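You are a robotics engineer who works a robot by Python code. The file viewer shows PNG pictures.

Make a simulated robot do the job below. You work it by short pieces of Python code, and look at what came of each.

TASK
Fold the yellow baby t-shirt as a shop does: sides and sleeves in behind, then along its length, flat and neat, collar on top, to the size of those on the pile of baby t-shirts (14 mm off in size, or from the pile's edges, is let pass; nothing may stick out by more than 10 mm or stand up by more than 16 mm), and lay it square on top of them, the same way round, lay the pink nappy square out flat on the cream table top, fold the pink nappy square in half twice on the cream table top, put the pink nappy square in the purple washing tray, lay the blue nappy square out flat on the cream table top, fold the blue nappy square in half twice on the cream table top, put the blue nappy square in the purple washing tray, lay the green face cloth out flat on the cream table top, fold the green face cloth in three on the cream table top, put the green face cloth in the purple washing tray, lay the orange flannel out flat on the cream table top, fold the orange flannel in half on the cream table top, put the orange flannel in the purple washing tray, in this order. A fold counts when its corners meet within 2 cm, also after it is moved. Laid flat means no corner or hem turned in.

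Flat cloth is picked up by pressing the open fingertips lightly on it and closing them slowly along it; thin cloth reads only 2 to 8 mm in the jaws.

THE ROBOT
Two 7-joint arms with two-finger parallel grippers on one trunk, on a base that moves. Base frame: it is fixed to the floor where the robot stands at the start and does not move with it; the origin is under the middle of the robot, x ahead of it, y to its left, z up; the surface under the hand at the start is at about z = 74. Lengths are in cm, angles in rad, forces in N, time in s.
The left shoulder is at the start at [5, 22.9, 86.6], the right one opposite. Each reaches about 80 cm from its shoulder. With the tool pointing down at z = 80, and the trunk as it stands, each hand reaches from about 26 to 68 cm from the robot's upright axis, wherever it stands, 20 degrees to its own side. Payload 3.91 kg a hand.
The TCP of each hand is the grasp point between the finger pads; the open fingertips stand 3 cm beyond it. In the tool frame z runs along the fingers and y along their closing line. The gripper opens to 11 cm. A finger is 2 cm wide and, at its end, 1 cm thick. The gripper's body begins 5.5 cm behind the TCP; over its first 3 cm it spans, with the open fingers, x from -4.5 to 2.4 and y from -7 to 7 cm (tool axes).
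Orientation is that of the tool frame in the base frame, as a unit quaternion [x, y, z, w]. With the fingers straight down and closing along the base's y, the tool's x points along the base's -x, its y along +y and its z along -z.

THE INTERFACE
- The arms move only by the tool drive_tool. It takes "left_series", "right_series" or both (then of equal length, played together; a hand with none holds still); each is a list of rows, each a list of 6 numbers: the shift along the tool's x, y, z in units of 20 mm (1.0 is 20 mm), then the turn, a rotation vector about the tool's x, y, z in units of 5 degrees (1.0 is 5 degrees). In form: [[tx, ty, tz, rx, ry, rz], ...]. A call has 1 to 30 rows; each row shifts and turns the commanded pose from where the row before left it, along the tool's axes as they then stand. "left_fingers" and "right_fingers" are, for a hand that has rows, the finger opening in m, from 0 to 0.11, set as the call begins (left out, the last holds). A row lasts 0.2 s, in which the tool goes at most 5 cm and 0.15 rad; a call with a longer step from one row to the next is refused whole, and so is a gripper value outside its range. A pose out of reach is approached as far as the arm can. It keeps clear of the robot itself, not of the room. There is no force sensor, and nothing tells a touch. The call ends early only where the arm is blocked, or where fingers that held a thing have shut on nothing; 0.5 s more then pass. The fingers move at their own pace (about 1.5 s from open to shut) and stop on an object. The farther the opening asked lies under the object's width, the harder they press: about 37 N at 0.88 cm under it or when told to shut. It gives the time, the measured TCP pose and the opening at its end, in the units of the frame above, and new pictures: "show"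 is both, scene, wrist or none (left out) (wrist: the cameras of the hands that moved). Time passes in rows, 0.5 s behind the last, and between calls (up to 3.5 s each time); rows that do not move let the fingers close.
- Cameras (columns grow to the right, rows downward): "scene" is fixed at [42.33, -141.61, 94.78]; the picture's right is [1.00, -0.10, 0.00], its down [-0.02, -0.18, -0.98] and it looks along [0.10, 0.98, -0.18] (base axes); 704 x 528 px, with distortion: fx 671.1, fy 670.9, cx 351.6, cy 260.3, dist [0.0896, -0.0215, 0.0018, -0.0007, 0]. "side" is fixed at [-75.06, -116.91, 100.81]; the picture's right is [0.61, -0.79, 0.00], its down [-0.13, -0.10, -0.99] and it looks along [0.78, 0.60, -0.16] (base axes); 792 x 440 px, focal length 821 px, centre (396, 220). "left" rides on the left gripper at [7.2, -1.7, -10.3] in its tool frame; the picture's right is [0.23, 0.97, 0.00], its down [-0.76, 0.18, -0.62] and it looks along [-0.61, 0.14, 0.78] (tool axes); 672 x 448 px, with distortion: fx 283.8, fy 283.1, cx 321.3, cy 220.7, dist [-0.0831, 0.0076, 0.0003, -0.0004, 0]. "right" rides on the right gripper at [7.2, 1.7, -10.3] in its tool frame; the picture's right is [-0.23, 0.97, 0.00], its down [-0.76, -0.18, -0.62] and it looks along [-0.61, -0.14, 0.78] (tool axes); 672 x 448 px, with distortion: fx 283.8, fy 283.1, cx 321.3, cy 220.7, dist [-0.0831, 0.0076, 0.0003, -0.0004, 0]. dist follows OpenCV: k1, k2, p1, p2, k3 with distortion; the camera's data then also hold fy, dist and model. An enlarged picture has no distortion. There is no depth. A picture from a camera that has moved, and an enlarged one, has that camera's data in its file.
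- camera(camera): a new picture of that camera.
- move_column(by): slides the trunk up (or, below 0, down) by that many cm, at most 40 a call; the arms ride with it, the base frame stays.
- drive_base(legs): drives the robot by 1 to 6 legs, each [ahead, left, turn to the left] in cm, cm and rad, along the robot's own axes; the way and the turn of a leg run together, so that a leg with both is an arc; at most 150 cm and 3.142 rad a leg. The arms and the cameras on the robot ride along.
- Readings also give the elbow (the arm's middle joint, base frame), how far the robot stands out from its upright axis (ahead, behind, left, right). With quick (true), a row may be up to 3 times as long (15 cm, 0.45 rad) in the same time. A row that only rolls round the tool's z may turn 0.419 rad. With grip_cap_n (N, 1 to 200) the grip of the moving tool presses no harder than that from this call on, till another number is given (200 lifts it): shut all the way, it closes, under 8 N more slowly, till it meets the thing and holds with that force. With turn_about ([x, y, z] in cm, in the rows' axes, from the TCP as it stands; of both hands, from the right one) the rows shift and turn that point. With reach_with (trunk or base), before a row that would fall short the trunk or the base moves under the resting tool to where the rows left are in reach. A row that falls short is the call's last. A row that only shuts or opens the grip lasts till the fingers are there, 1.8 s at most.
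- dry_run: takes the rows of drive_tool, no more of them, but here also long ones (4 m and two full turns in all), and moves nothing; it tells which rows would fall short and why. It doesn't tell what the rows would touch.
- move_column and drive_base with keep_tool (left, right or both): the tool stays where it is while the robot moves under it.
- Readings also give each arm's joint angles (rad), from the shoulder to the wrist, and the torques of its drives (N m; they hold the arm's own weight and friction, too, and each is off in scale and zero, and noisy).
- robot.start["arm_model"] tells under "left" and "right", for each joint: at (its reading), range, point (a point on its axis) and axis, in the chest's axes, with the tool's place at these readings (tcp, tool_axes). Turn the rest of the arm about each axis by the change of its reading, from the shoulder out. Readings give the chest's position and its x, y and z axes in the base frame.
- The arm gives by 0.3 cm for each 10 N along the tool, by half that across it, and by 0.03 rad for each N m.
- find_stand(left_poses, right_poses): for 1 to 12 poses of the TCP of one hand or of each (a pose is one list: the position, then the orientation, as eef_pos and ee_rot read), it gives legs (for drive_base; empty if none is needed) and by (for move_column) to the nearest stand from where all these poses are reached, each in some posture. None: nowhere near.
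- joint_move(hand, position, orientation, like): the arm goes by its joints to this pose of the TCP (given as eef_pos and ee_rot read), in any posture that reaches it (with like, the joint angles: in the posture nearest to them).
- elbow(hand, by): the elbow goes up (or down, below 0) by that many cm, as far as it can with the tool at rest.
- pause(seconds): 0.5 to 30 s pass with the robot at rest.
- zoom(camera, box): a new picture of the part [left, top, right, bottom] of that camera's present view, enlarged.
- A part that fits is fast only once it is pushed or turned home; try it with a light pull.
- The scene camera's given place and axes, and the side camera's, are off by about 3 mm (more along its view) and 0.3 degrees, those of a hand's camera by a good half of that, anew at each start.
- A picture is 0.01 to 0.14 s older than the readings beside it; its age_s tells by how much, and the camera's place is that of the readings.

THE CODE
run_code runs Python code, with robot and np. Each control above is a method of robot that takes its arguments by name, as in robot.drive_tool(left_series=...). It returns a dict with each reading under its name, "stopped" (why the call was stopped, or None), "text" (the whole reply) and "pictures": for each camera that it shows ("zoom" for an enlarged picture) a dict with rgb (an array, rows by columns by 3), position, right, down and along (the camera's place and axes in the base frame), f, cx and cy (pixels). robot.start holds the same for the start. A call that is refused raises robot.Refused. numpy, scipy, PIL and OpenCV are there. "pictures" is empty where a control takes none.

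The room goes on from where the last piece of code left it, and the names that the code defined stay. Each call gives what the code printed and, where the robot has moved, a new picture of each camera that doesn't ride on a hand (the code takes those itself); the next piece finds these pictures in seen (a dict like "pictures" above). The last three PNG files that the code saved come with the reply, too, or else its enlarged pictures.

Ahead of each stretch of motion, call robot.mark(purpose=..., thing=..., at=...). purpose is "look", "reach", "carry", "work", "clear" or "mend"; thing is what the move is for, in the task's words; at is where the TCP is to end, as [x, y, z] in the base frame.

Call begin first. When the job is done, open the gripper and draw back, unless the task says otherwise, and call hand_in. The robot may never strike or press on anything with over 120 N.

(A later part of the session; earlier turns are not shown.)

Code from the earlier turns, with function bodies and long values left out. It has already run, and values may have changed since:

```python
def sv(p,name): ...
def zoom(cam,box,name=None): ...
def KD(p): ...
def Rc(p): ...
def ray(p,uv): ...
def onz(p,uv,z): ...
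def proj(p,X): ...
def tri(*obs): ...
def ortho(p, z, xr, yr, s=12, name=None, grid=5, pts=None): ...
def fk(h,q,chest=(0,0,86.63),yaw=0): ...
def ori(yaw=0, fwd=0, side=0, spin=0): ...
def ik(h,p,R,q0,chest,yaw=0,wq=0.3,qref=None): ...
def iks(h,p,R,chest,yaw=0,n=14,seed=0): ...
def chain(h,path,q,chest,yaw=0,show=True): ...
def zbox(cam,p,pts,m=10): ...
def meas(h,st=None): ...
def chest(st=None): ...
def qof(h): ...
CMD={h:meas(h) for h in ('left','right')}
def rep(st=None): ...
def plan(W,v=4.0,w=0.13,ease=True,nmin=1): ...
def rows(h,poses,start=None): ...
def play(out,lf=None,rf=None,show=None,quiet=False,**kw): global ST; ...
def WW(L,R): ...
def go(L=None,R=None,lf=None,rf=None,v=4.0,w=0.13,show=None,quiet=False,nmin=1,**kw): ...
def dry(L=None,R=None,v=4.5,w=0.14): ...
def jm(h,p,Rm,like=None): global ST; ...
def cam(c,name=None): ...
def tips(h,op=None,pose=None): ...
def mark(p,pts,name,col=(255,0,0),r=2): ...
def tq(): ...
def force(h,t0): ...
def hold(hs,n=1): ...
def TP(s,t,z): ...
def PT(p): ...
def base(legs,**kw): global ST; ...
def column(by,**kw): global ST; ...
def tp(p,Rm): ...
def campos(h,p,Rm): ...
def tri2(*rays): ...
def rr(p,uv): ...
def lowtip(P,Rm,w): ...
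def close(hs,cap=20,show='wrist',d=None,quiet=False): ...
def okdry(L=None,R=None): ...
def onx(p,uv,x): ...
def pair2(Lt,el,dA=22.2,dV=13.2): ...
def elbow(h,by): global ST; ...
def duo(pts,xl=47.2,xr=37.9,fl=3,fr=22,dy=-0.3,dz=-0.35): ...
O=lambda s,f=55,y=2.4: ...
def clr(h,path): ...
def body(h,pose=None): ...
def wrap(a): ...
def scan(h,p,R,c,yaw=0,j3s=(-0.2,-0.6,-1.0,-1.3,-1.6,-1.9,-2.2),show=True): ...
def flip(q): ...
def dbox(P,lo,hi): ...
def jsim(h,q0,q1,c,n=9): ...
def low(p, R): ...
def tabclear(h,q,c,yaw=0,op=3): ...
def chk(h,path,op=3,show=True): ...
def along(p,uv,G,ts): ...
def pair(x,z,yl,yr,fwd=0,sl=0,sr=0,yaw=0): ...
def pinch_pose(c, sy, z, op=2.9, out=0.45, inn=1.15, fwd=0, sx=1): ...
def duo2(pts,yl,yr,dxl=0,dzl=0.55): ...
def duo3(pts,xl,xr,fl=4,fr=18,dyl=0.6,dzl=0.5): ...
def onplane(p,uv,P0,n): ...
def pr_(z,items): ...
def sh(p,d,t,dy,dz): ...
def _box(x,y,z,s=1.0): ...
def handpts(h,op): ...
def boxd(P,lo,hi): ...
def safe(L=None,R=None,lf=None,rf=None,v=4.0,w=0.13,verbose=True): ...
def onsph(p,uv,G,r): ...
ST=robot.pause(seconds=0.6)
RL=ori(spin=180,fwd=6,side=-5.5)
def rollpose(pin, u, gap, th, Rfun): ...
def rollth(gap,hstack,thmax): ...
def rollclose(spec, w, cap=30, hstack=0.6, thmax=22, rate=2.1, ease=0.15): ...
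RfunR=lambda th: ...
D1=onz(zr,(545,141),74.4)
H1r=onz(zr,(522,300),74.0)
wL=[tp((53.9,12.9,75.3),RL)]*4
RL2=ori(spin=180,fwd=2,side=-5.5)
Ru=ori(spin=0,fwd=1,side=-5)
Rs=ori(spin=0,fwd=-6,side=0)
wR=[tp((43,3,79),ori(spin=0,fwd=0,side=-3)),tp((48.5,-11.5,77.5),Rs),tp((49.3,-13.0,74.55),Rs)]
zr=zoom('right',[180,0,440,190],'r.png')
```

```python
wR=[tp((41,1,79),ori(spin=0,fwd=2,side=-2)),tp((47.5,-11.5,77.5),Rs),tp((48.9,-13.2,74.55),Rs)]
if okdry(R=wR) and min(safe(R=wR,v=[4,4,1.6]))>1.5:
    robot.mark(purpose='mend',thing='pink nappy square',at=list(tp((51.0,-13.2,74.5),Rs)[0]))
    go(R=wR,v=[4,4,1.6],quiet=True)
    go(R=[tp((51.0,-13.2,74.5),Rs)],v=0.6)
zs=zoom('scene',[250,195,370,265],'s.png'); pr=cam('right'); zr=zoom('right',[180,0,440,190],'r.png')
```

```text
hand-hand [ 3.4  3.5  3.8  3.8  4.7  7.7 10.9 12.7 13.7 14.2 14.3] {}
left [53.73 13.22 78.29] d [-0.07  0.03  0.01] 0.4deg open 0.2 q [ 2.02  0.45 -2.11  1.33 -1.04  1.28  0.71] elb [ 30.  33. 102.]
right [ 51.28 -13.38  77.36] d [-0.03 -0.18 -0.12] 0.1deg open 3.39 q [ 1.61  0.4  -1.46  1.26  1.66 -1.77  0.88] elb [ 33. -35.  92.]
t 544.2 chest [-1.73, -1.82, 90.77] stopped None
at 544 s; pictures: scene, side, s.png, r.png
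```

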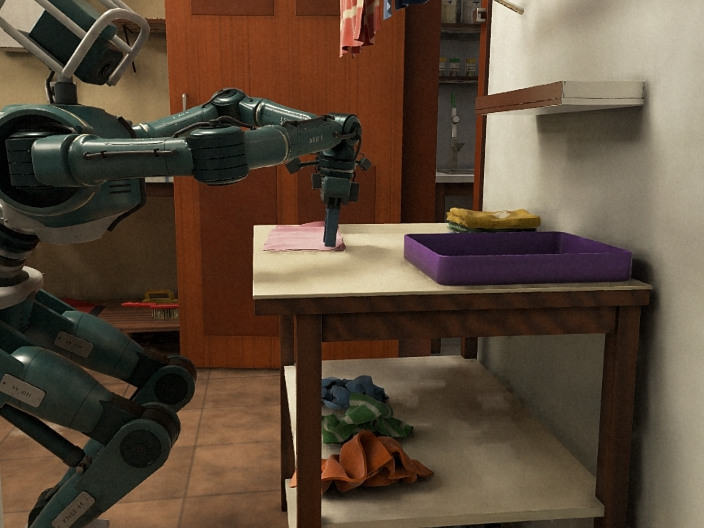

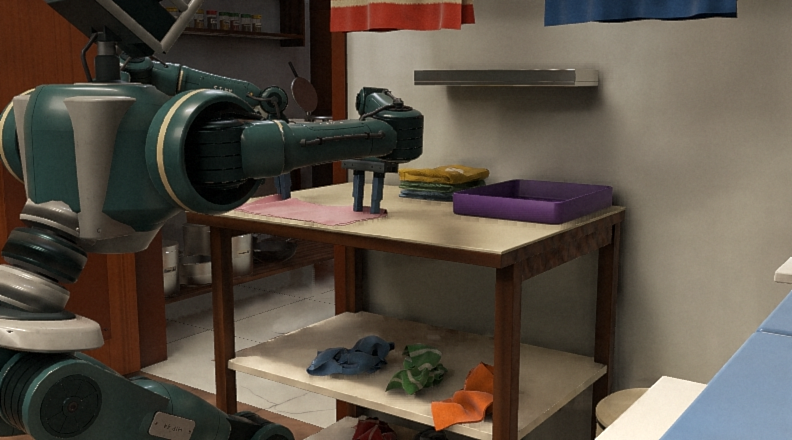

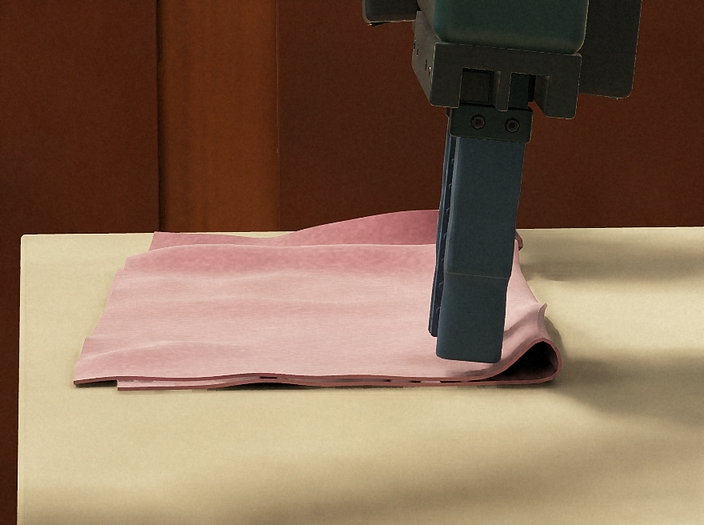

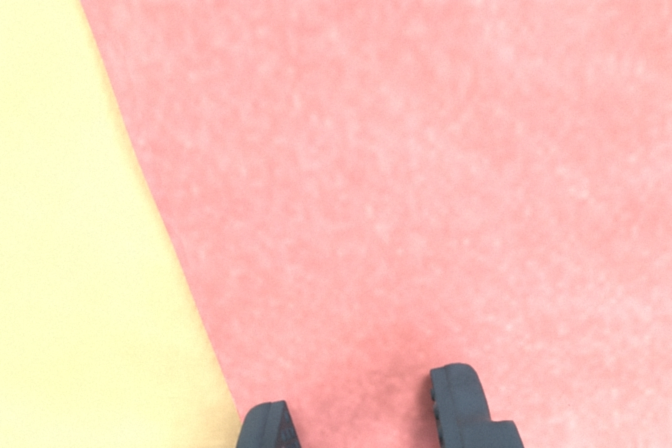

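```python
go(R=[tp((51.3,-13.2,74.3),Rs),tp((52.3,-13.2,74.3),Rs)],v=0.45)
zs=zoom('scene',[250,195,370,265],'s.png')
```

```text
left [53.73 13.22 78.29] d [-0.07  0.03  0.01] 0.4deg open 0.2 q [ 2.02  0.45 -2.11  1.33 -1.04  1.28  0.71] elb [ 30.  33. 102.]
right [ 52.55 -13.42  77.11] d [-0.06 -0.22 -0.17] 0.3deg open 3.39 q [ 1.61  0.36 -1.46  1.18  1.64 -1.77  0.83] elb [ 33. -34.  92.]
t 545.6 chest [-1.74, -1.82, 90.77] stopped None
at 546 s; pictures: scene, side, s.png
```

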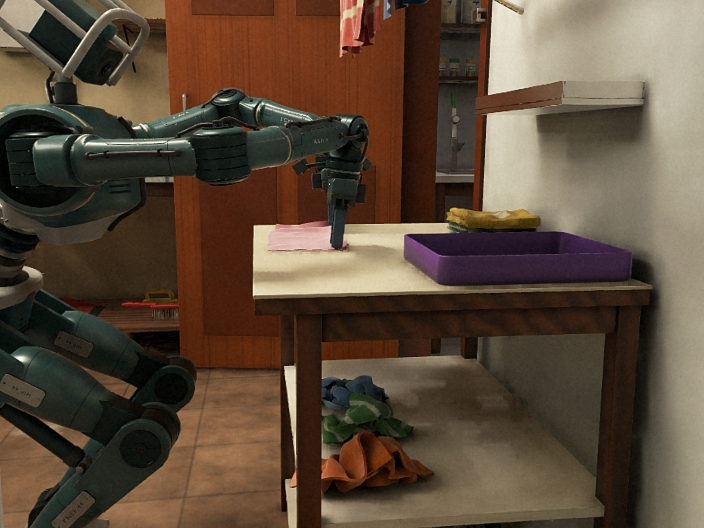

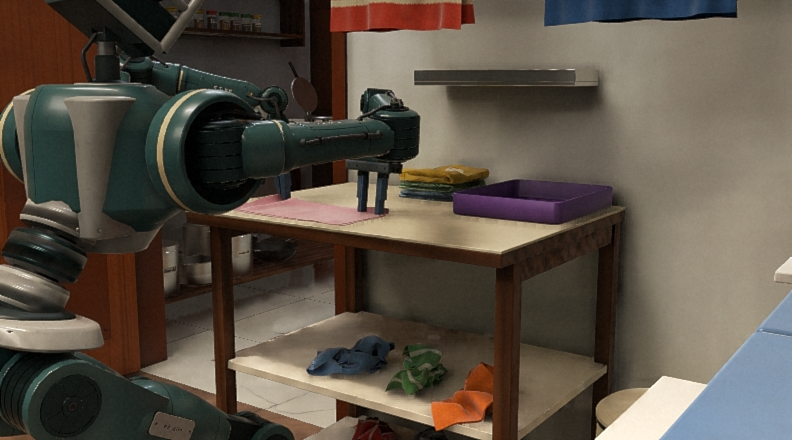

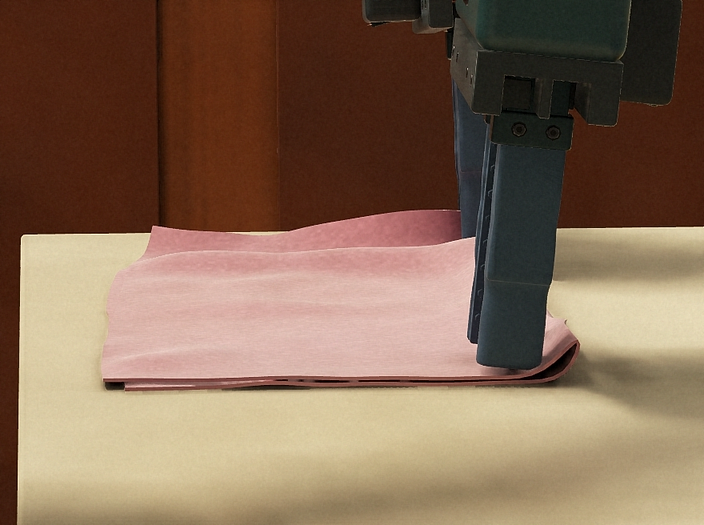

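```python
go(R=[tp((52.8,-13.2,74.35),Rs)],v=0.45,quiet=True)
wR=[tp((52.6,-13.0,76.5),Rs),tp((46,-8,78.5),ori(spin=0,fwd=-2,side=-1)),tp((41,2,78.5),ori(spin=0,fwd=2,side=-3)),tp((41.0,13.0,76.8),Ru)]
if okdry(R=wR) and min(safe(R=wR,v=[1.5,4,4,4]))>1.5:
    robot.mark(purpose='reach',thing='pink nappy square',at=list(tp((41.1,13.0,73.8),Ru)[0]))
    go(R=wR,v=[1.5,4,4,4])
zs=zoom('scene',[250,195,370,265],'s.png'); pr=cam('right'); zr=zoom('right',[230,80,430,220],'r.png')
```

```text
hand-hand [14.3 14.2 12.9 10.3  7.5  4.6  3.6  3.8  3.6  3.5  3.2] {}
left [53.73 13.21 78.3 ] d [-0.07  0.02  0.02] 0.3deg open 0.2 q [ 2.02  0.45 -2.11  1.33 -1.04  1.28  0.71] elb [ 30.  33. 102.]
right [41.01 13.1  79.76] d [ 0.06 -0.16 -0.03] 0.3deg open 3.39 q [ 1.73 -0.29 -1.5   1.04  1.65 -1.75  1.34] elb [ 32. -14.  95.]
t 549.1 chest [-1.74, -1.82, 90.75] stopped None
at 549 s; pictures: scene, side, s.png, r.png
```

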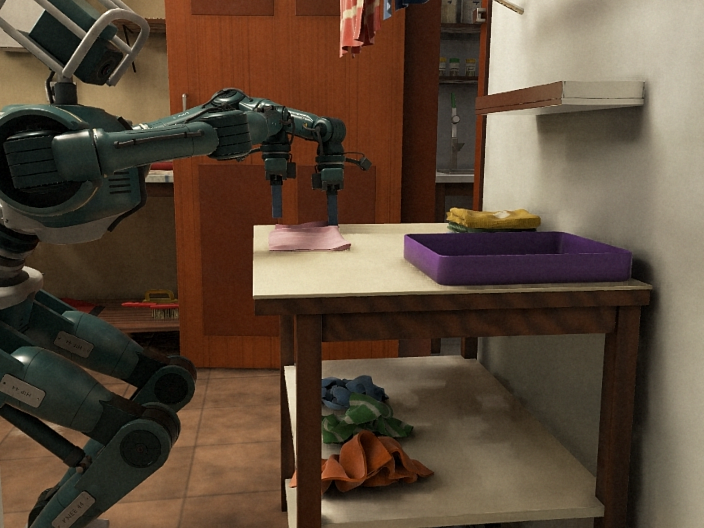

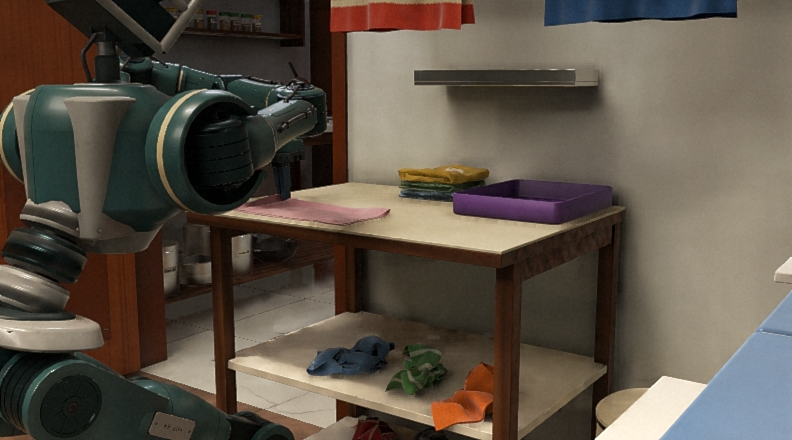

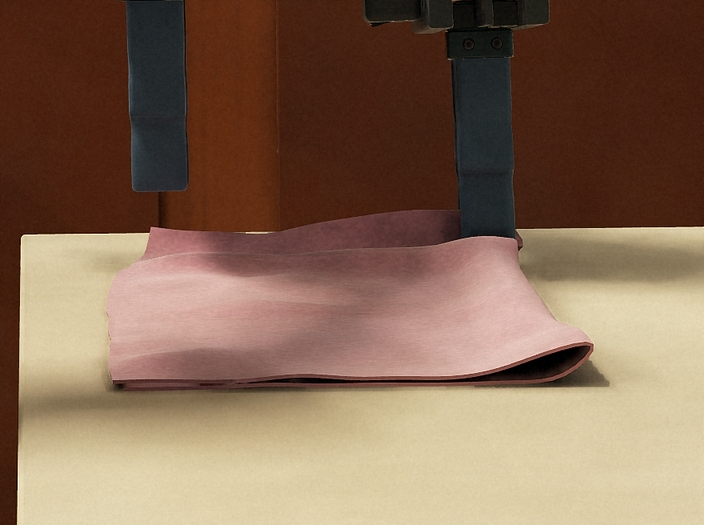

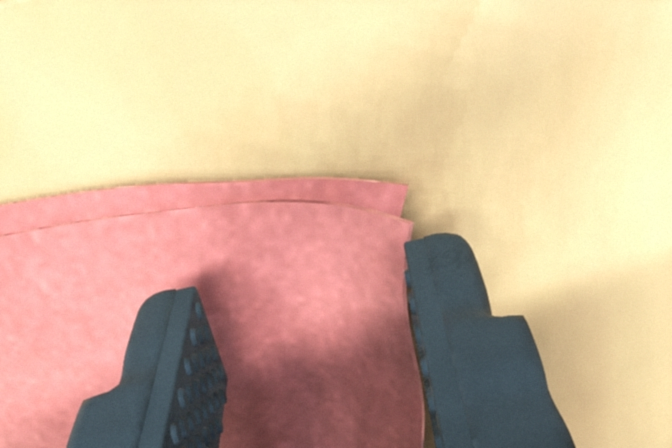

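```python
D0=onz(zr,(408,184),74.3); C0=onz(zr,(413,222),75.0); H0=onz(zr,(411,330),74.2); print(D0,C0,H0)
yh=max(D0[1],C0[1])+0.25
pR=np.array([D0[0]+1.05,yh-1.7,73.72]); print(pR)
Ru=ori(spin=0,fwd=0,side=-5.5)
wR=[tp(pR+[0,0,1.3],Ru),tp(pR,Ru)]
if okdry(R=wR) and min(safe(R=wR))>1.5:
    go(R=wR,v=[1.2,0.7])
zr=zoom('right',[230,100,430,240],'r.png'); zs=zoom('scene',[250,195,370,265],'s.png')
```

```text
[40.32669315 14.61925491 74.3       ] [40.74922713 14.63468769 75.        ] [43.51600506 14.16640817 74.2       ]
[41.37669315 13.18468769 73.72      ]
hand-hand [2.5] {}
left [53.71 13.21 78.33] d [-0.09  0.02  0.05] 0.4deg open 0.2 q [ 2.02  0.45 -2.11  1.33 -1.04  1.28  0.71] elb [ 30.  33. 102.]
right [41.43 13.32 76.96] d [ 0.05 -0.15  0.25] 0.4deg open 3.36 q [ 1.67 -0.31 -1.52  1.01  1.62 -1.72  1.32] elb [ 32. -13.  94.]
t 550.3 chest [-1.76, -1.83, 90.77] stopped None
at 550 s; pictures: scene, side, r.png, s.png
```

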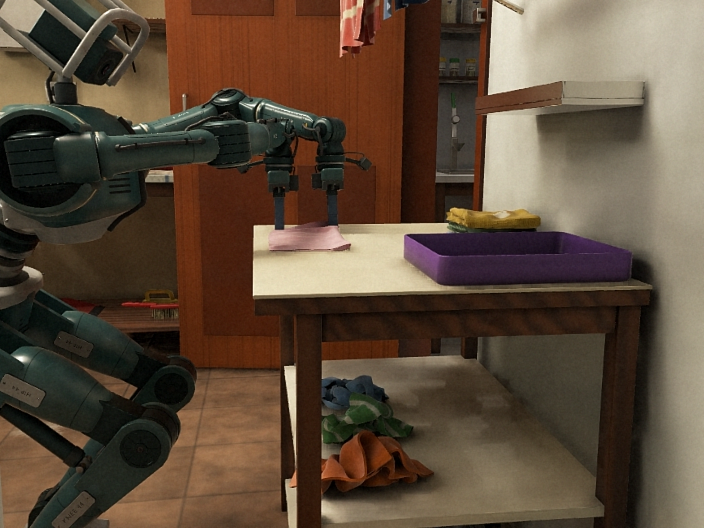

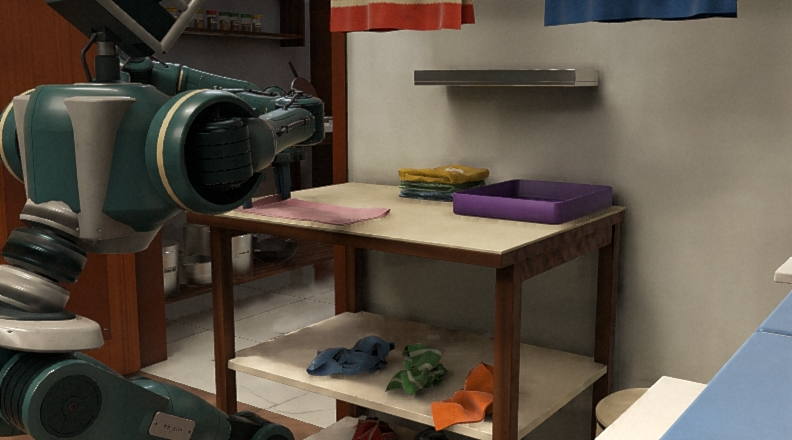

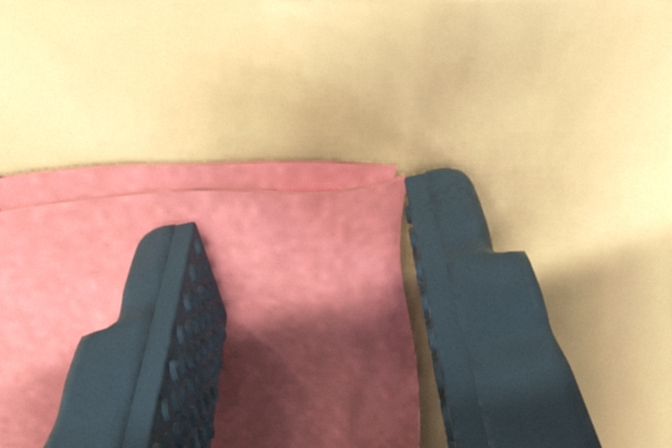

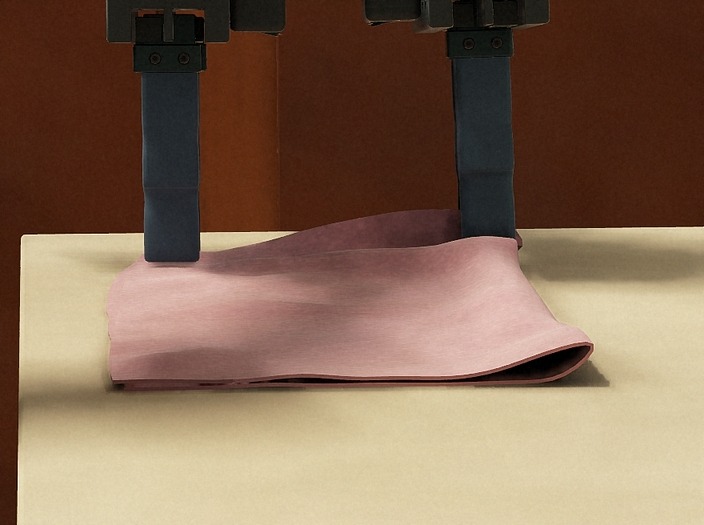

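```python
close(['right'],cap=35,d={'right':(0,-1.4,-0.08)},show=None)
p,Rm=CMD['right']; t_=p+3*Rm[:,2]; print(t_)
if ST['right_opening']>0.12:
    go(L=[tp((53.9,12.4,77.1),RL2)],R=[tp((t_[0],t_[1]-0.3,76.5),Ru)],v=1.2,w=0.08)
zr=zoom('right',[230,80,430,220],'r.png'); zs=zoom('scene',[250,195,370,265],'s.png')
```

```text
left [53.7  13.22 78.31] d [-0.1   0.03  0.03] 0.4deg open 0.2 q [ 2.02  0.45 -2.11  1.33 -1.04  1.28  0.71] elb [ 30.  33. 102.]
right [41.44 11.96 76.9 ] d [ 0.06 -0.11  0.27] 0.4deg open 0.25 q [ 1.67 -0.25 -1.52  1.08  1.62 -1.72  1.34] elb [ 33. -15.  94.]
t 552.0 chest [-1.76, -1.82, 90.75] stopped None
[41.37669315 11.78468769 73.64      ]
left [53.7  12.72 80.15] d [-0.1   0.03  0.07] 0.3deg open 0.2 q [ 2.04  0.44 -2.09  1.31 -1.03  1.32  0.71] elb [ 29.  33. 103.]
right [41.4  11.62 79.44] d [ 0.02 -0.15 -0.05] 0.2deg open 0.25 q [ 1.7  -0.25 -1.48  1.07  1.64 -1.77  1.33] elb [ 33. -15.  95.]
t 553.3 chest [-1.73, -1.82, 90.75] stopped None
at 553 s; pictures: scene, side, r.png, s.png
```

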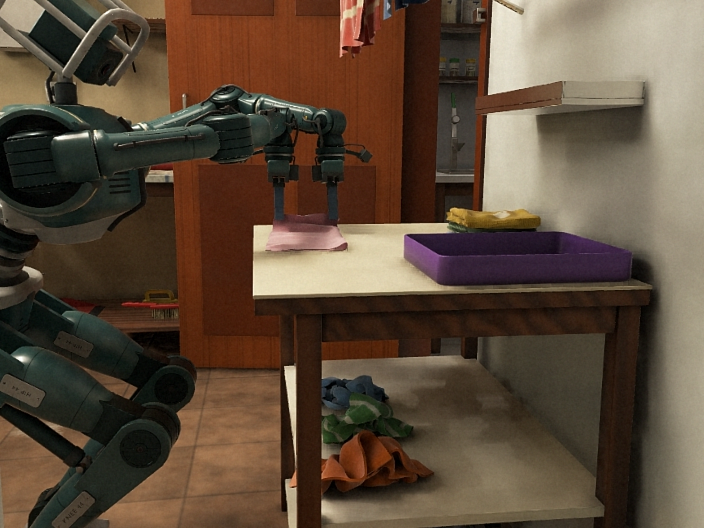

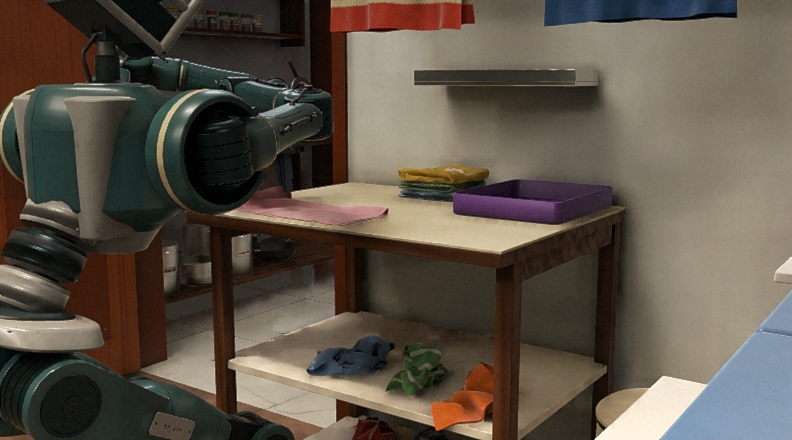

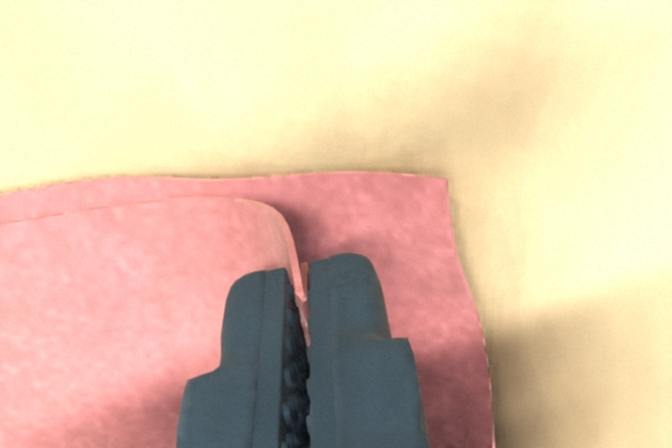

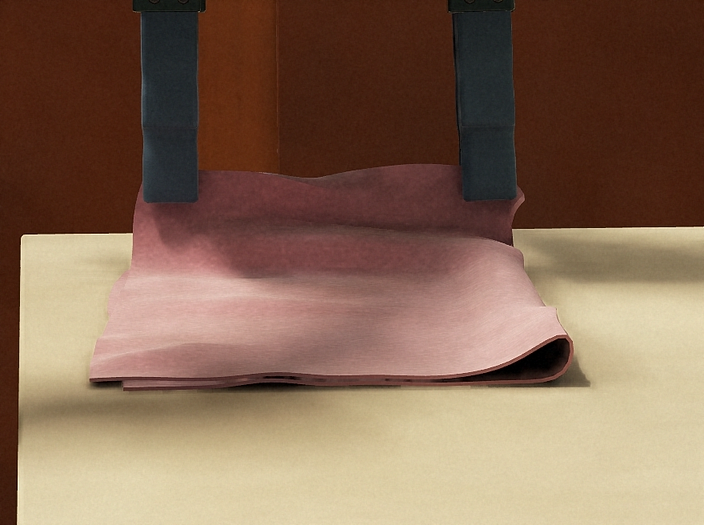

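```python
robot.mark(purpose='mend',thing='pink nappy square',at=[41.5,13.3,76.7])
go(L=[tp((53.9,12.9,75.4),RL2)],R=[tp((41.4,11.9,74.9),Ru)],v=1.0,quiet=True)
Rd=ori(spin=-45)
RLs2=ori(spin=180,fwd=-4,side=32)
wR=[tp((41.4,13.2,75.2),ori(spin=0,side=-2)),tp((41.2,13.6,77.2),ori(spin=0))]
wL=[tp((53.9,12.8,75.6),ori(spin=180,fwd=0,side=10)),tp((53.9,12.8,75.9),RLs2)]
print(safe(L=wL+[wL[-1]]*2,R=wR+[tp((41.2,13.6,77.2),Rd),tp((42.3,12.5,73.7),Rd)],rf=5))
for f_,s_ in [(-4,40),(-10,25),(-10,35),(-16,10),(-16,25)]:
    R2=ori(spin=180,fwd=f_,side=s_); print(f_,s_,safe(L=[tp((53.9,12.8,75.9),R2)]*3,R=[wR[-1],tp((41.2,13.6,77.2),Rd),tp((42.3,12.5,73.7),Rd)],rf=5,verbose=False)[0].round(1))
go(R=wR,rf=3.4,v=[0.35,1.0],w=0.07,grip_cap_n=40)
zr=zoom('right',[230,80,430,220],'r.png'); zs=zoom('scene',[250,195,370,265],'s.png')
```

```text
hand-hand [2.7 3.2 3.5 3.8 4.1 4.3 4.3 4.1 3.8 3.4 2.8 2.2 1.3 0.5] {}
(np.float64(0.523202925397493), np.float64(10.807761487582235))
-4 40 1.4
-10 25 1.4
-10 35 1.5
-16 10 2.0
-16 25 2.4
left [53.66 13.18 78.49] d [-0.14 -0.01  0.11] 0.3deg open 0.2 q [ 2.02  0.45 -2.1   1.33 -1.05  1.29  0.71] elb [ 30.  33. 102.]
right [41.19 13.38 80.15] d [-0.01 -0.22 -0.05] 0.3deg open 3.36 q [ 1.71 -0.25 -1.46  1.08  1.65 -1.7   1.34] elb [ 32. -15.  95.]
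t 555.9 chest [-1.74, -1.83, 90.76] stopped None
at 556 s; pictures: scene, side, r.png, s.png
```

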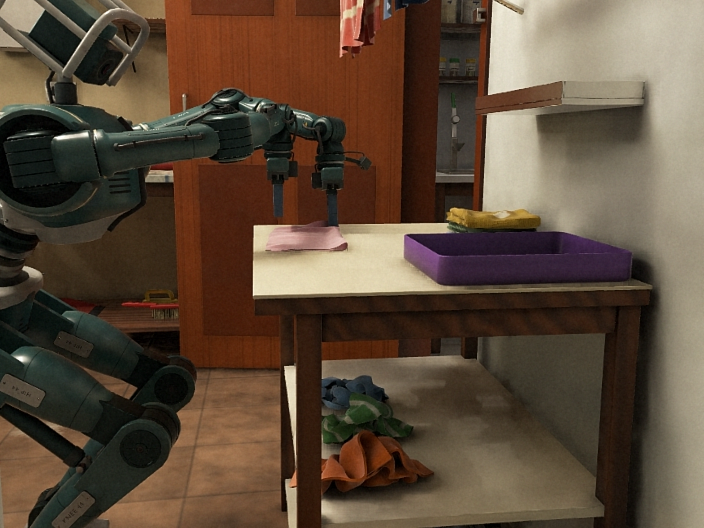

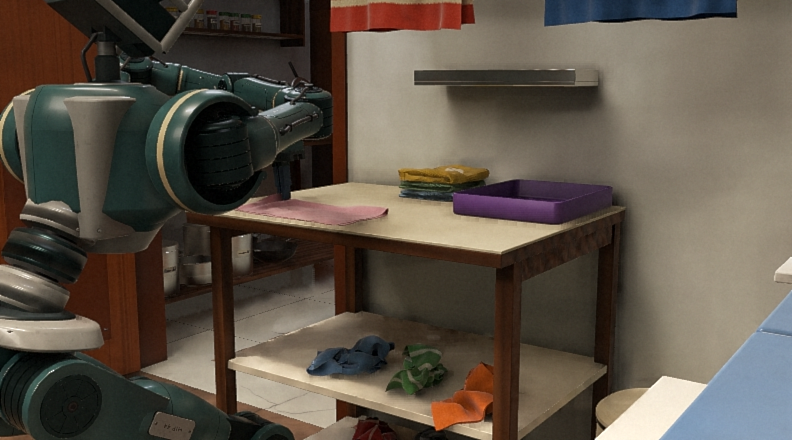

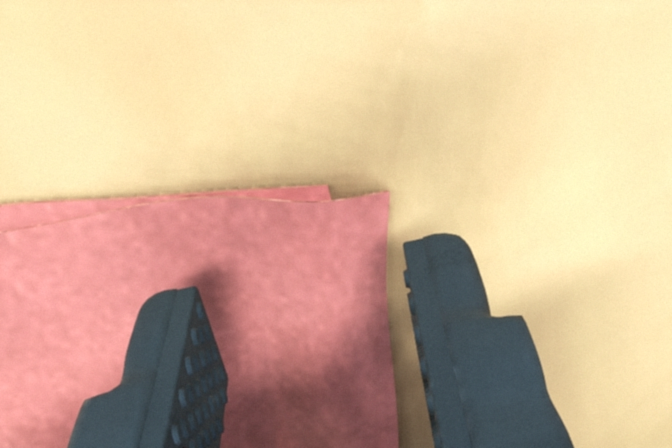

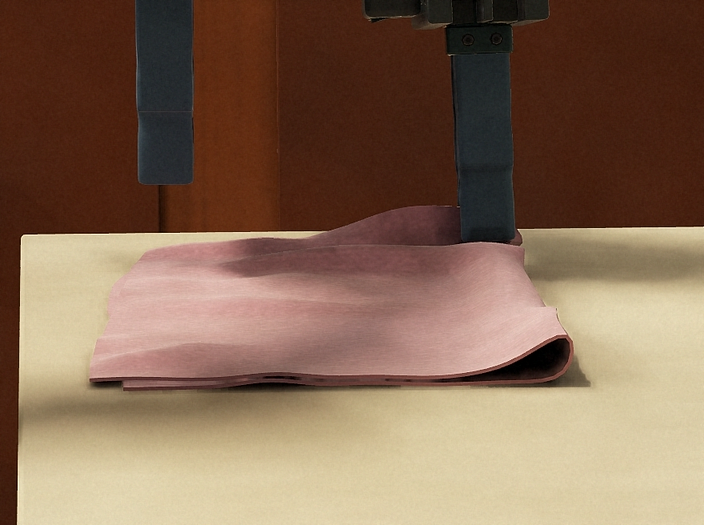

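```python
C0=onz(zr,(389,192),74.2); D0=onz(zr,(328,185),73.95); print(C0,D0)
pr=cam('right','r.png'); pl=cam('left','l.png')
ortho(pr,73.75,(30,56),(4,32),s=22,name='o1.png',grid=2)
```

```text
[40.7942404  15.04125097 74.2       ] [40.48736602 13.90985036 73.95      ]
at 556 s; pictures: r.png, l.png, o1.png
```

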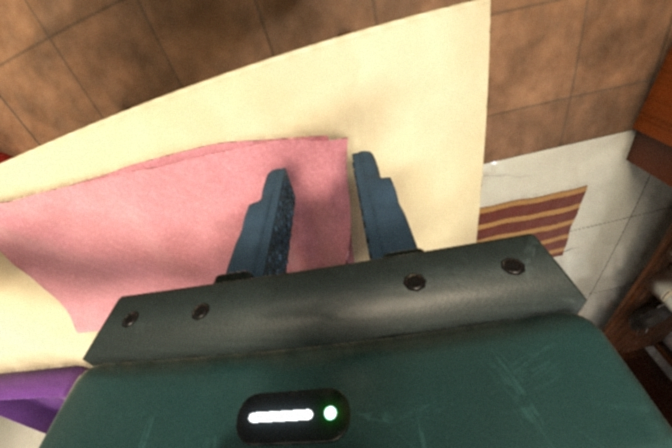

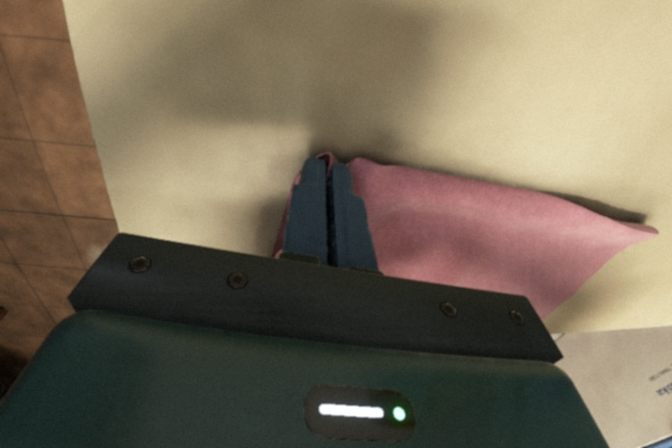

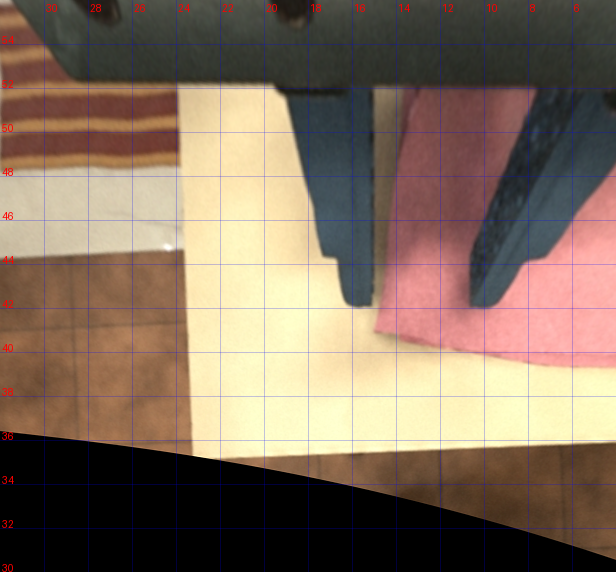

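```python
robot.mark(purpose='mend',thing='pink nappy square',at=[41.6,24.8,77])
base([[0,14.5,0]],keep_tool='both')
Rf0=lambda th: ori(spin=0,fwd=0,side=-th)
u=np.array([0,1.,0]); pin=np.array([41.65,11.3,73.88])
P0=rollpose(pin,u,4.2,3,Rf0); P1=rollpose(pin+[0,11.35,0],u,4.2,3,Rf0); P2=rollpose(pin+[0,11.35,0],u,4.2,19,Rf0)
pL,RLc=CMD['left']; pL=pL+[0,0,-0.1]
wR=[(P0[0]+[0,0,1.3],P0[1]),P0]
clr('right',[P0,P1,P2]); print(tips('right',4.2,P0).round(2)[[0,1,4,5]])
ok=okdry(L=[(pL,RLc)]*2+[(pL+[0,11.35,0],RLc)]*2,R=wR+[P1,P2]); print(ok,safe(L=[(pL,RLc)]*2+[(pL+[0,11.35,0],RLc)]*2,R=wR+[P1,P2],rf=4.2))
if ok:
    go(L=[(pL,RLc)]*2,R=wR,rf=4.2,v=[1.3,0.7])
    zr=zoom('right',[230,100,430,240],'r0.png')
    go(L=[(pL+[0,11.35,0],RLc)],R=[P1],v=1.3)
zr=zoom('right',[230,100,430,240],'r.png'); zs=zoom('scene',[250,195,370,265],'s.png')
```

```text
[-1.63, 12.23, -0.001] [65.0, 30.0, 31.0, 34.0]
left [53.68 13.03 78.46] d [0. 0. 0.] 0.0deg open 0.2 q [ 1.96  0.08 -2.05  1.09 -0.98  1.3   0.86] elb [ 32.  36. 102.]
right [41.21 13.25 80.15] d [0. 0. 0.] 0.0deg open 3.36 q [ 1.66  0.23 -1.42  1.6   1.67 -1.74  1.38] elb [ 34. -16.  94.]
t 559.3 chest [-1.75, 12.5, 90.84] stopped None
[ 1.83  0.19 -1.74  1.57  1.82 -1.51  1.35] elb [ 33. -14.  99.] wrist [41.7 14.5 95.7] cam [34.4 15.8 87. ]
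[ 1.8  -0.18 -1.71  1.17  1.84 -1.54  1.33] elb [33. -3. 98.] wrist [41.7 25.9 95.7] cam [34.4 27.1 87. ]
[ 1.67 -0.38 -1.59  0.91  1.58 -1.89  1.27] elb [31.  3. 94.] wrist [41.5 31.3 94. ] cam [34.4 30.6 85.2]
[[42.65 11.3  73.88]
 [42.65 10.5  73.92]
 [42.65 15.49 73.66]
 [42.65 16.29 73.62]]
right hand would fall short: row 7, 8 (row 7: the arm would meet the other arm; short by 0.4 cm and 0.105 rad; the last pose is in reach with the trunk moved by 5.0 cm; with reach_with the robot looks for a place from which the rows are in reach)
hand-hand [2.1 2.  2.  2.  2.  2.4 2.4 2.4] {}
False (np.float64(1.9801701846399777), np.float64(13.41719019995964))
at 559 s; pictures: scene, side, r.png, s.png
```

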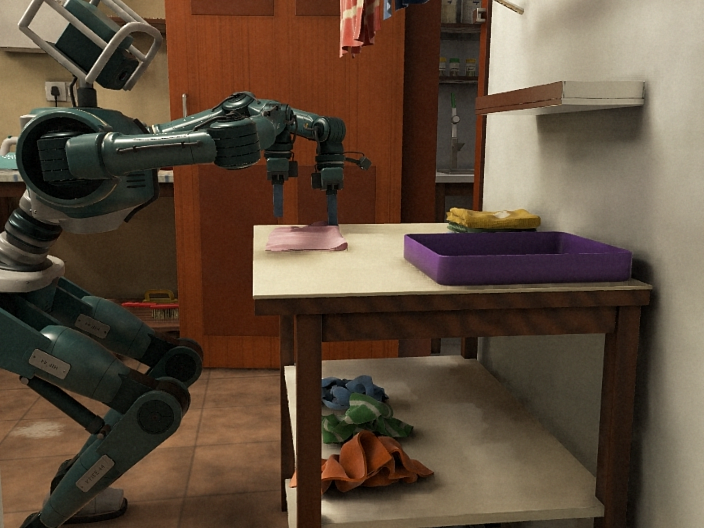

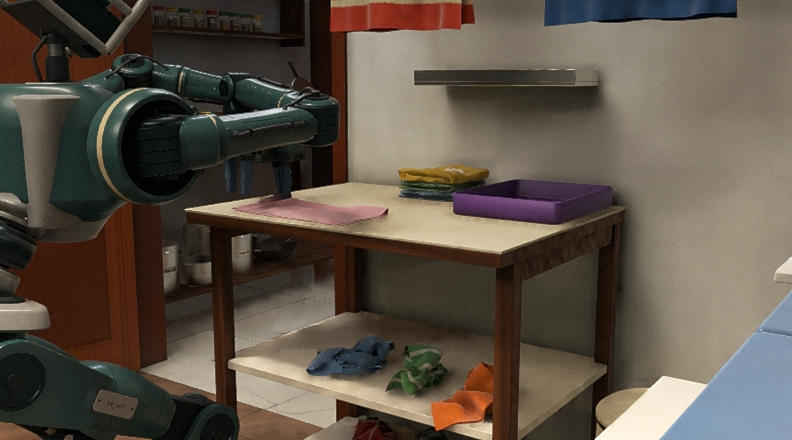

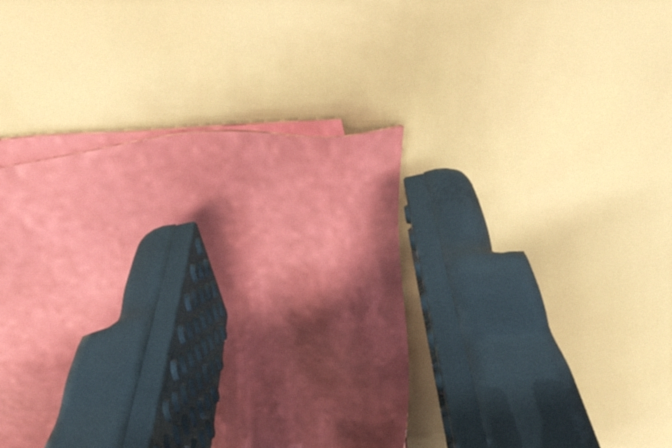

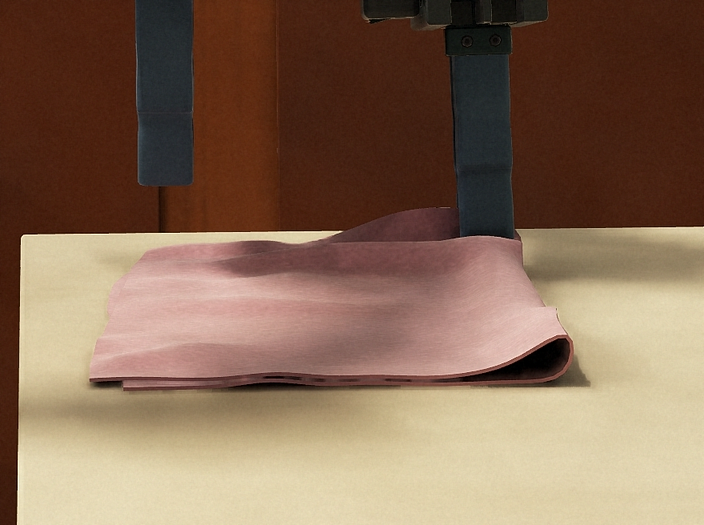

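```python
Rf0=lambda th: ori(spin=0,fwd=7,side=-th)
pin=np.array([41.65,11.3,74.0]); dY=np.array([0,11.35,0])
P0=rollpose(pin,u,4.2,3,Rf0); P1=rollpose(pin+dY,u,4.2,3,Rf0); P2=rollpose(pin+dY,u,4.2,19,Rf0); P3=rollpose(pin+dY,u,0.3,19,Rf0)
pL,RLc=CMD['left']; tL=pL+3*RLc[:,2]+[0,0,-0.1]
L0=tp(tL,RLc); L1_=tp(tL+dY,ori(spin=180,fwd=2,side=-10)); L2_=tp(tL+dY,ori(spin=180,fwd=2,side=-20))
wR=[(P0[0]+[0,0,1.3],P0[1]),P0]
print(tips('right',4.2,P0).round(2)[[2,3,6,7]])
ok=okdry(L=[L0,L0,L1_,L2_,L2_],R=wR+[P1,P2,P3]); print(ok,safe(L=[L0,L0,L1_,L2_],R=wR+[P1,P2],rf=4.2))
if ok:
    go(L=[L0,L0],R=wR,rf=4.2,v=[1.3,0.7])
    go(L=[L1_],R=[P1],v=1.3)
zr=zoom('right',[230,100,430,240],'r.png'); zs=zoom('scene',[250,195,370,265],'s.png')
```

```text
[[40.66 11.29 73.88]
 [40.66 10.49 73.92]
 [40.66 15.49 73.66]
 [40.66 16.29 73.62]]
hand-hand [3.3 3.9 3.9 3.9 3.9 3.9 4.  4.  4. ] {}
True (np.float64(3.293506311985785), np.float64(13.392309928191493))
left [53.69 12.96 78.38] d [ 0.01 -0.07  0.02] 0.0deg open 0.2 q [ 1.96  0.08 -2.05  1.09 -0.98  1.29  0.86] elb [ 32.  36. 102.]
right [41.28 13.48 76.93] d [-0.   -0.07  0.07] 0.2deg open 4.14 q [ 1.65  0.21 -1.5   1.67  1.52 -1.69  1.45] elb [ 34. -15.  93.]
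t 560.6 chest [-1.76, 12.43, 90.82] stopped None
left [53.69 24.52 78.35] d [-0.01 -0.1   0.02] 0.4deg open 0.2 q [ 1.99  0.43 -2.06  1.31 -1.02  1.25  0.73] elb [ 30.  47. 102.]
right [41.26 24.78 76.93] d [-0.02 -0.12  0.07] 0.4deg open 4.17 q [ 1.67 -0.16 -1.52  1.29  1.52 -1.68  1.44] elb [33. -4. 94.]
t 563.0 chest [-1.76, 12.42, 90.65] stopped None
at 563 s; pictures: scene, side, r.png, s.png
```

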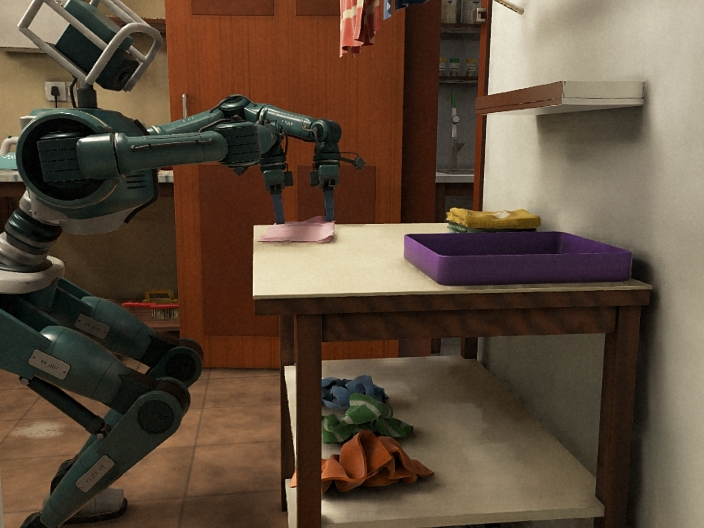

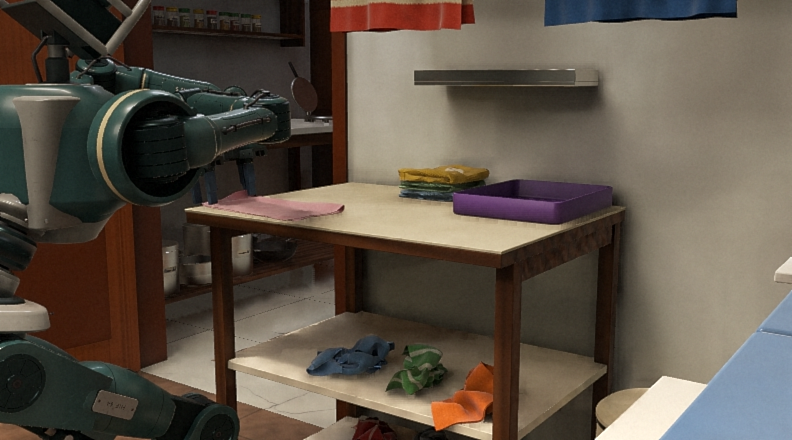

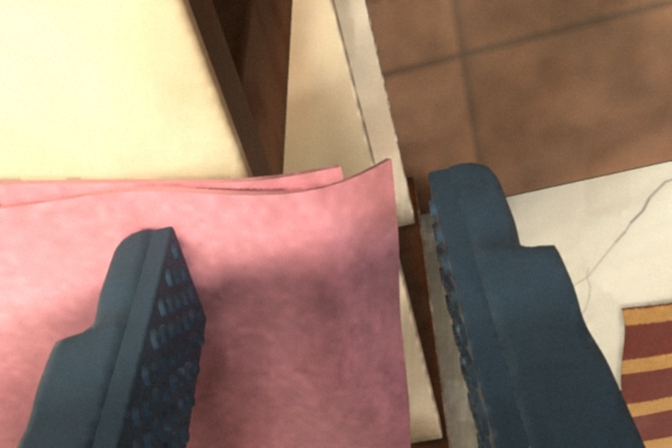

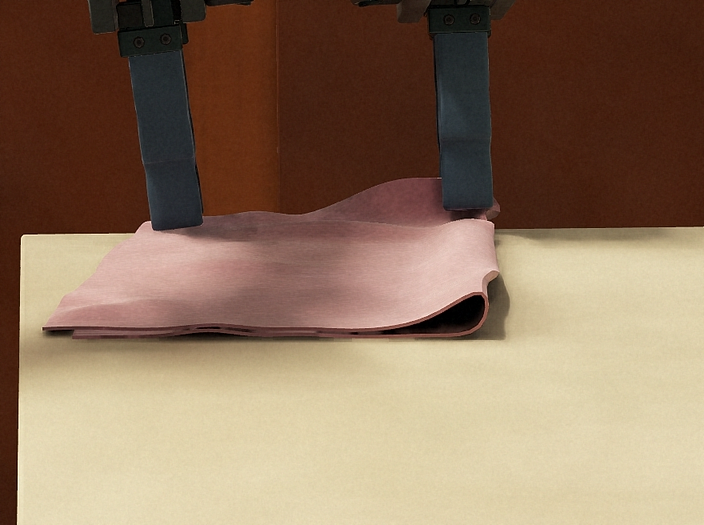

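```python
def scoop(spec,w,th,cap=30,rate=2.1,ease=0.12):
    n=int(np.ceil(((w-0.2)/rate-0.15)/0.2)); out={}
    for h,(pin,u,Rfun) in spec.items():
        out[h]=[rollpose(np.array(pin)+[0,0,ease*max(0,1-g/1.5)],u,g,th,Rfun) for g in [max(0.3,w-rate*(0.2*i+0.12)) for i in range(1,n+1)]]
    play(out,lf=0 if 'left' in spec else None,rf=0 if 'right' in spec else None,grip_cap_n=cap)
pin2=pin+dY+[0,0,0.03]
P2=rollpose(pin2,u,4.2,20,Rf0)
if okdry(L=[L2_],R=[P2]):
    go(L=[L2_],R=[P2],w=0.09,nmin=3,quiet=True)
    scoop({'right':(pin2,u,Rf0)},4.2,20)
    p,Rm=CMD['right']; t_=p+3*Rm[:,2]; print(t_)
    if ST['right_opening']>0.12:
        go(L=[tp(tL+dY+[0,-0.8,1.6],ori(spin=180,fwd=2,side=-14))],R=[tp((t_[0],t_[1]-0.4,76.4),Rf0(14))],v=1.2,w=0.08)
zr=zoom('right',[230,80,430,220],'r.png'); zs=zoom('scene',[250,195,370,265],'s.png'); zd=zoom('side',[180,170,360,240],'d.png')
```

```text
left [53.68 25.08 78.24] d [-0.02 -0.04  0.05] 0.2deg open 0.2 q [ 1.93  0.53 -1.99  1.34 -0.96  1.18  0.65] elb [ 29.  50. 100.]
right [41.25 23.88 77.4 ] d [-0.03  0.07  0.53] 0.4deg open 0.34 q [ 1.76 -0.32 -1.66  1.08  1.6  -1.85  1.34] elb [32.  1. 96.]
t 566.5 chest [-1.78, 12.45, 90.85] stopped None
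[41.65       22.79095389 74.07469698]
left [53.77 23.97 79.92] d [ 0.07 -0.05  0.04] 0.1deg open 0.2 q [ 1.98  0.45 -2.01  1.31 -0.98  1.25  0.71] elb [ 30.  47. 102.]
right [41.21 23.17 79.23] d [-0.07  0.06 -0.06] 0.3deg open 0.31 q [ 1.77 -0.22 -1.59  1.2   1.61 -1.8   1.38] elb [32. -2. 97.]
t 568.3 chest [-1.74, 12.46, 90.84] stopped None
at 568 s; pictures: scene, side, r.png, s.png, d.png
```

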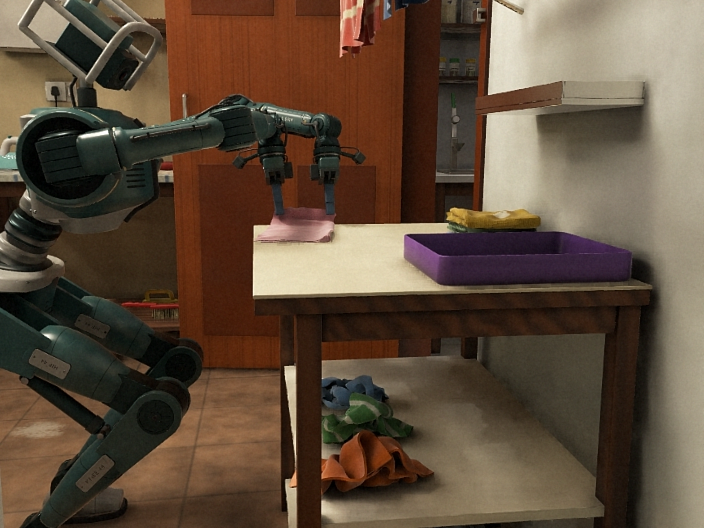

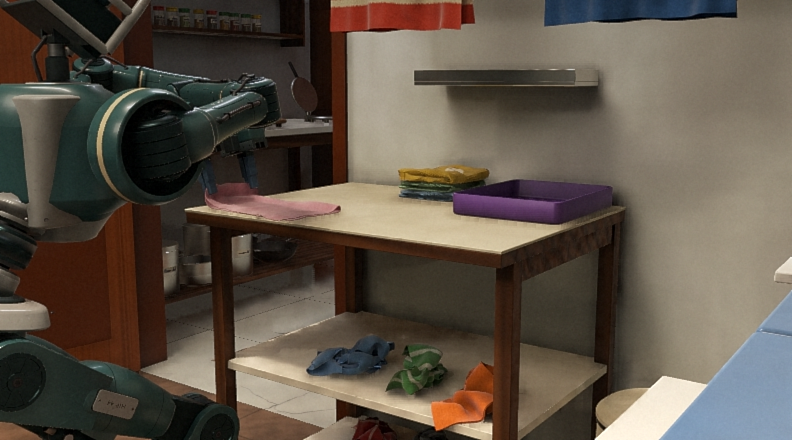

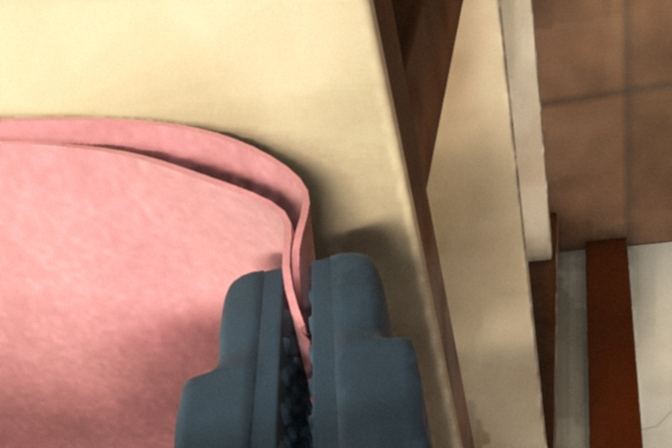

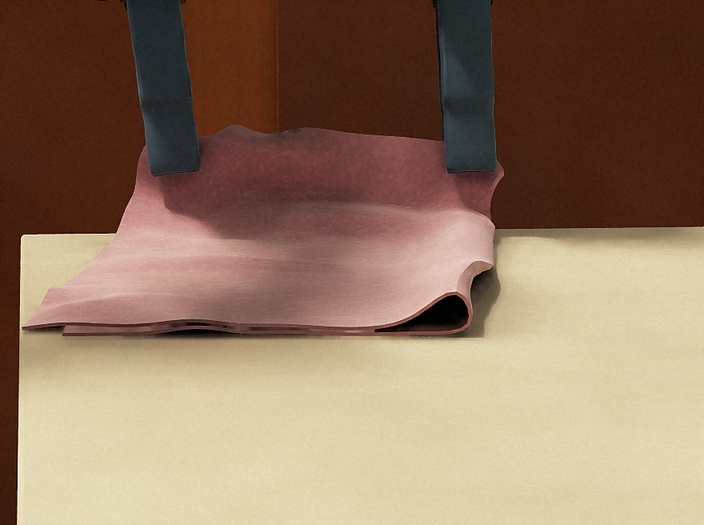

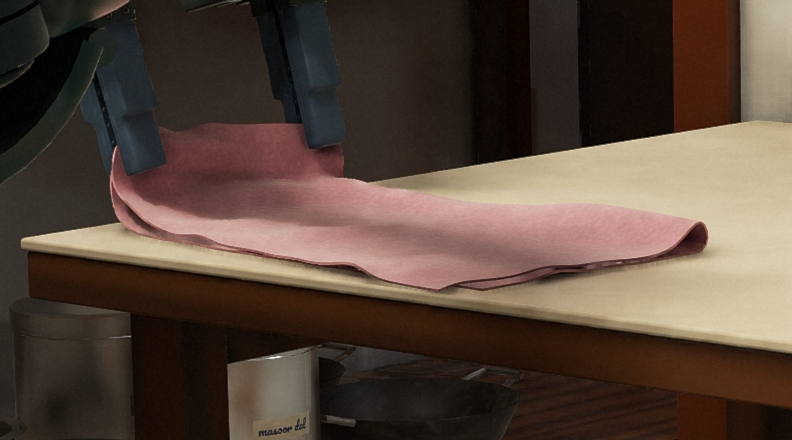

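```python
print('B',tri((zs,(23,327)),(zd,(445,290))),'A',tri((zs,(63,335)),(zd,(483,289))),'loop',tri((zs,(471,315)),(zd,(707,240))))
robot.mark(purpose='mend',thing='pink nappy square',at=[51.5,-2.5,77.3])
go(L=[tp(tL+dY,ori(spin=180,fwd=2,side=-12))],R=[tp((41.65,22.7,74.65),Rf0(12))],v=1.2,quiet=True)
Rs=ori(spin=0,fwd=-6,side=0,yaw=-6)
wR=[tp((41.65,24.0,74.85),Rf0(10)),tp((41.4,23.6,77.0),Rf0(6)),tp((40.5,11,78.5),ori(spin=0,fwd=3,side=-2)),tp((46,-0.5,77.5),Rs)]
if okdry(R=wR) and min(safe(R=wR,rf=3.4))>1.5:
    go(R=wR,rf=3.4,v=[0.4,1.4,4,4],grip_cap_n=200)
zs=zoom('scene',[250,195,370,265],'s.png'); pr=cam('right','r.png'); ortho(pr,74.1,(34,58),(-10,14),s=24,name='o1.png',grid=2)
```

```text
B (array([35.83, -4.25, 74.55]), [0.16, 0.16]) A (array([37.25, -5.19, 74.44]), [0.22, 0.22]) loop (array([51.37, -5.93, 75.02]), [0.19, 0.19])
hand-hand [ 3.9  4.2  4.3  4.4  5.1  7.   9.6 12.7 14.1] {}
left [53.75 24.69 78.3 ] d [ 0.05 -0.03 -0.01] 0.2deg open 0.2 q [ 1.98  0.45 -2.06  1.32 -1.    1.22  0.71] elb [ 30.  47. 101.]
right [46.27 -0.55 80.47] d [-0.04 -0.02 -0.01] 0.4deg open 3.42 q [ 1.68  0.54 -1.46  1.52  1.76 -1.79  1.12] elb [ 31. -25.  94.]
t 572.3 chest [-1.77, 12.43, 90.75] stopped None
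at 572 s; pictures: scene, side, s.png, r.png, o1.png
```

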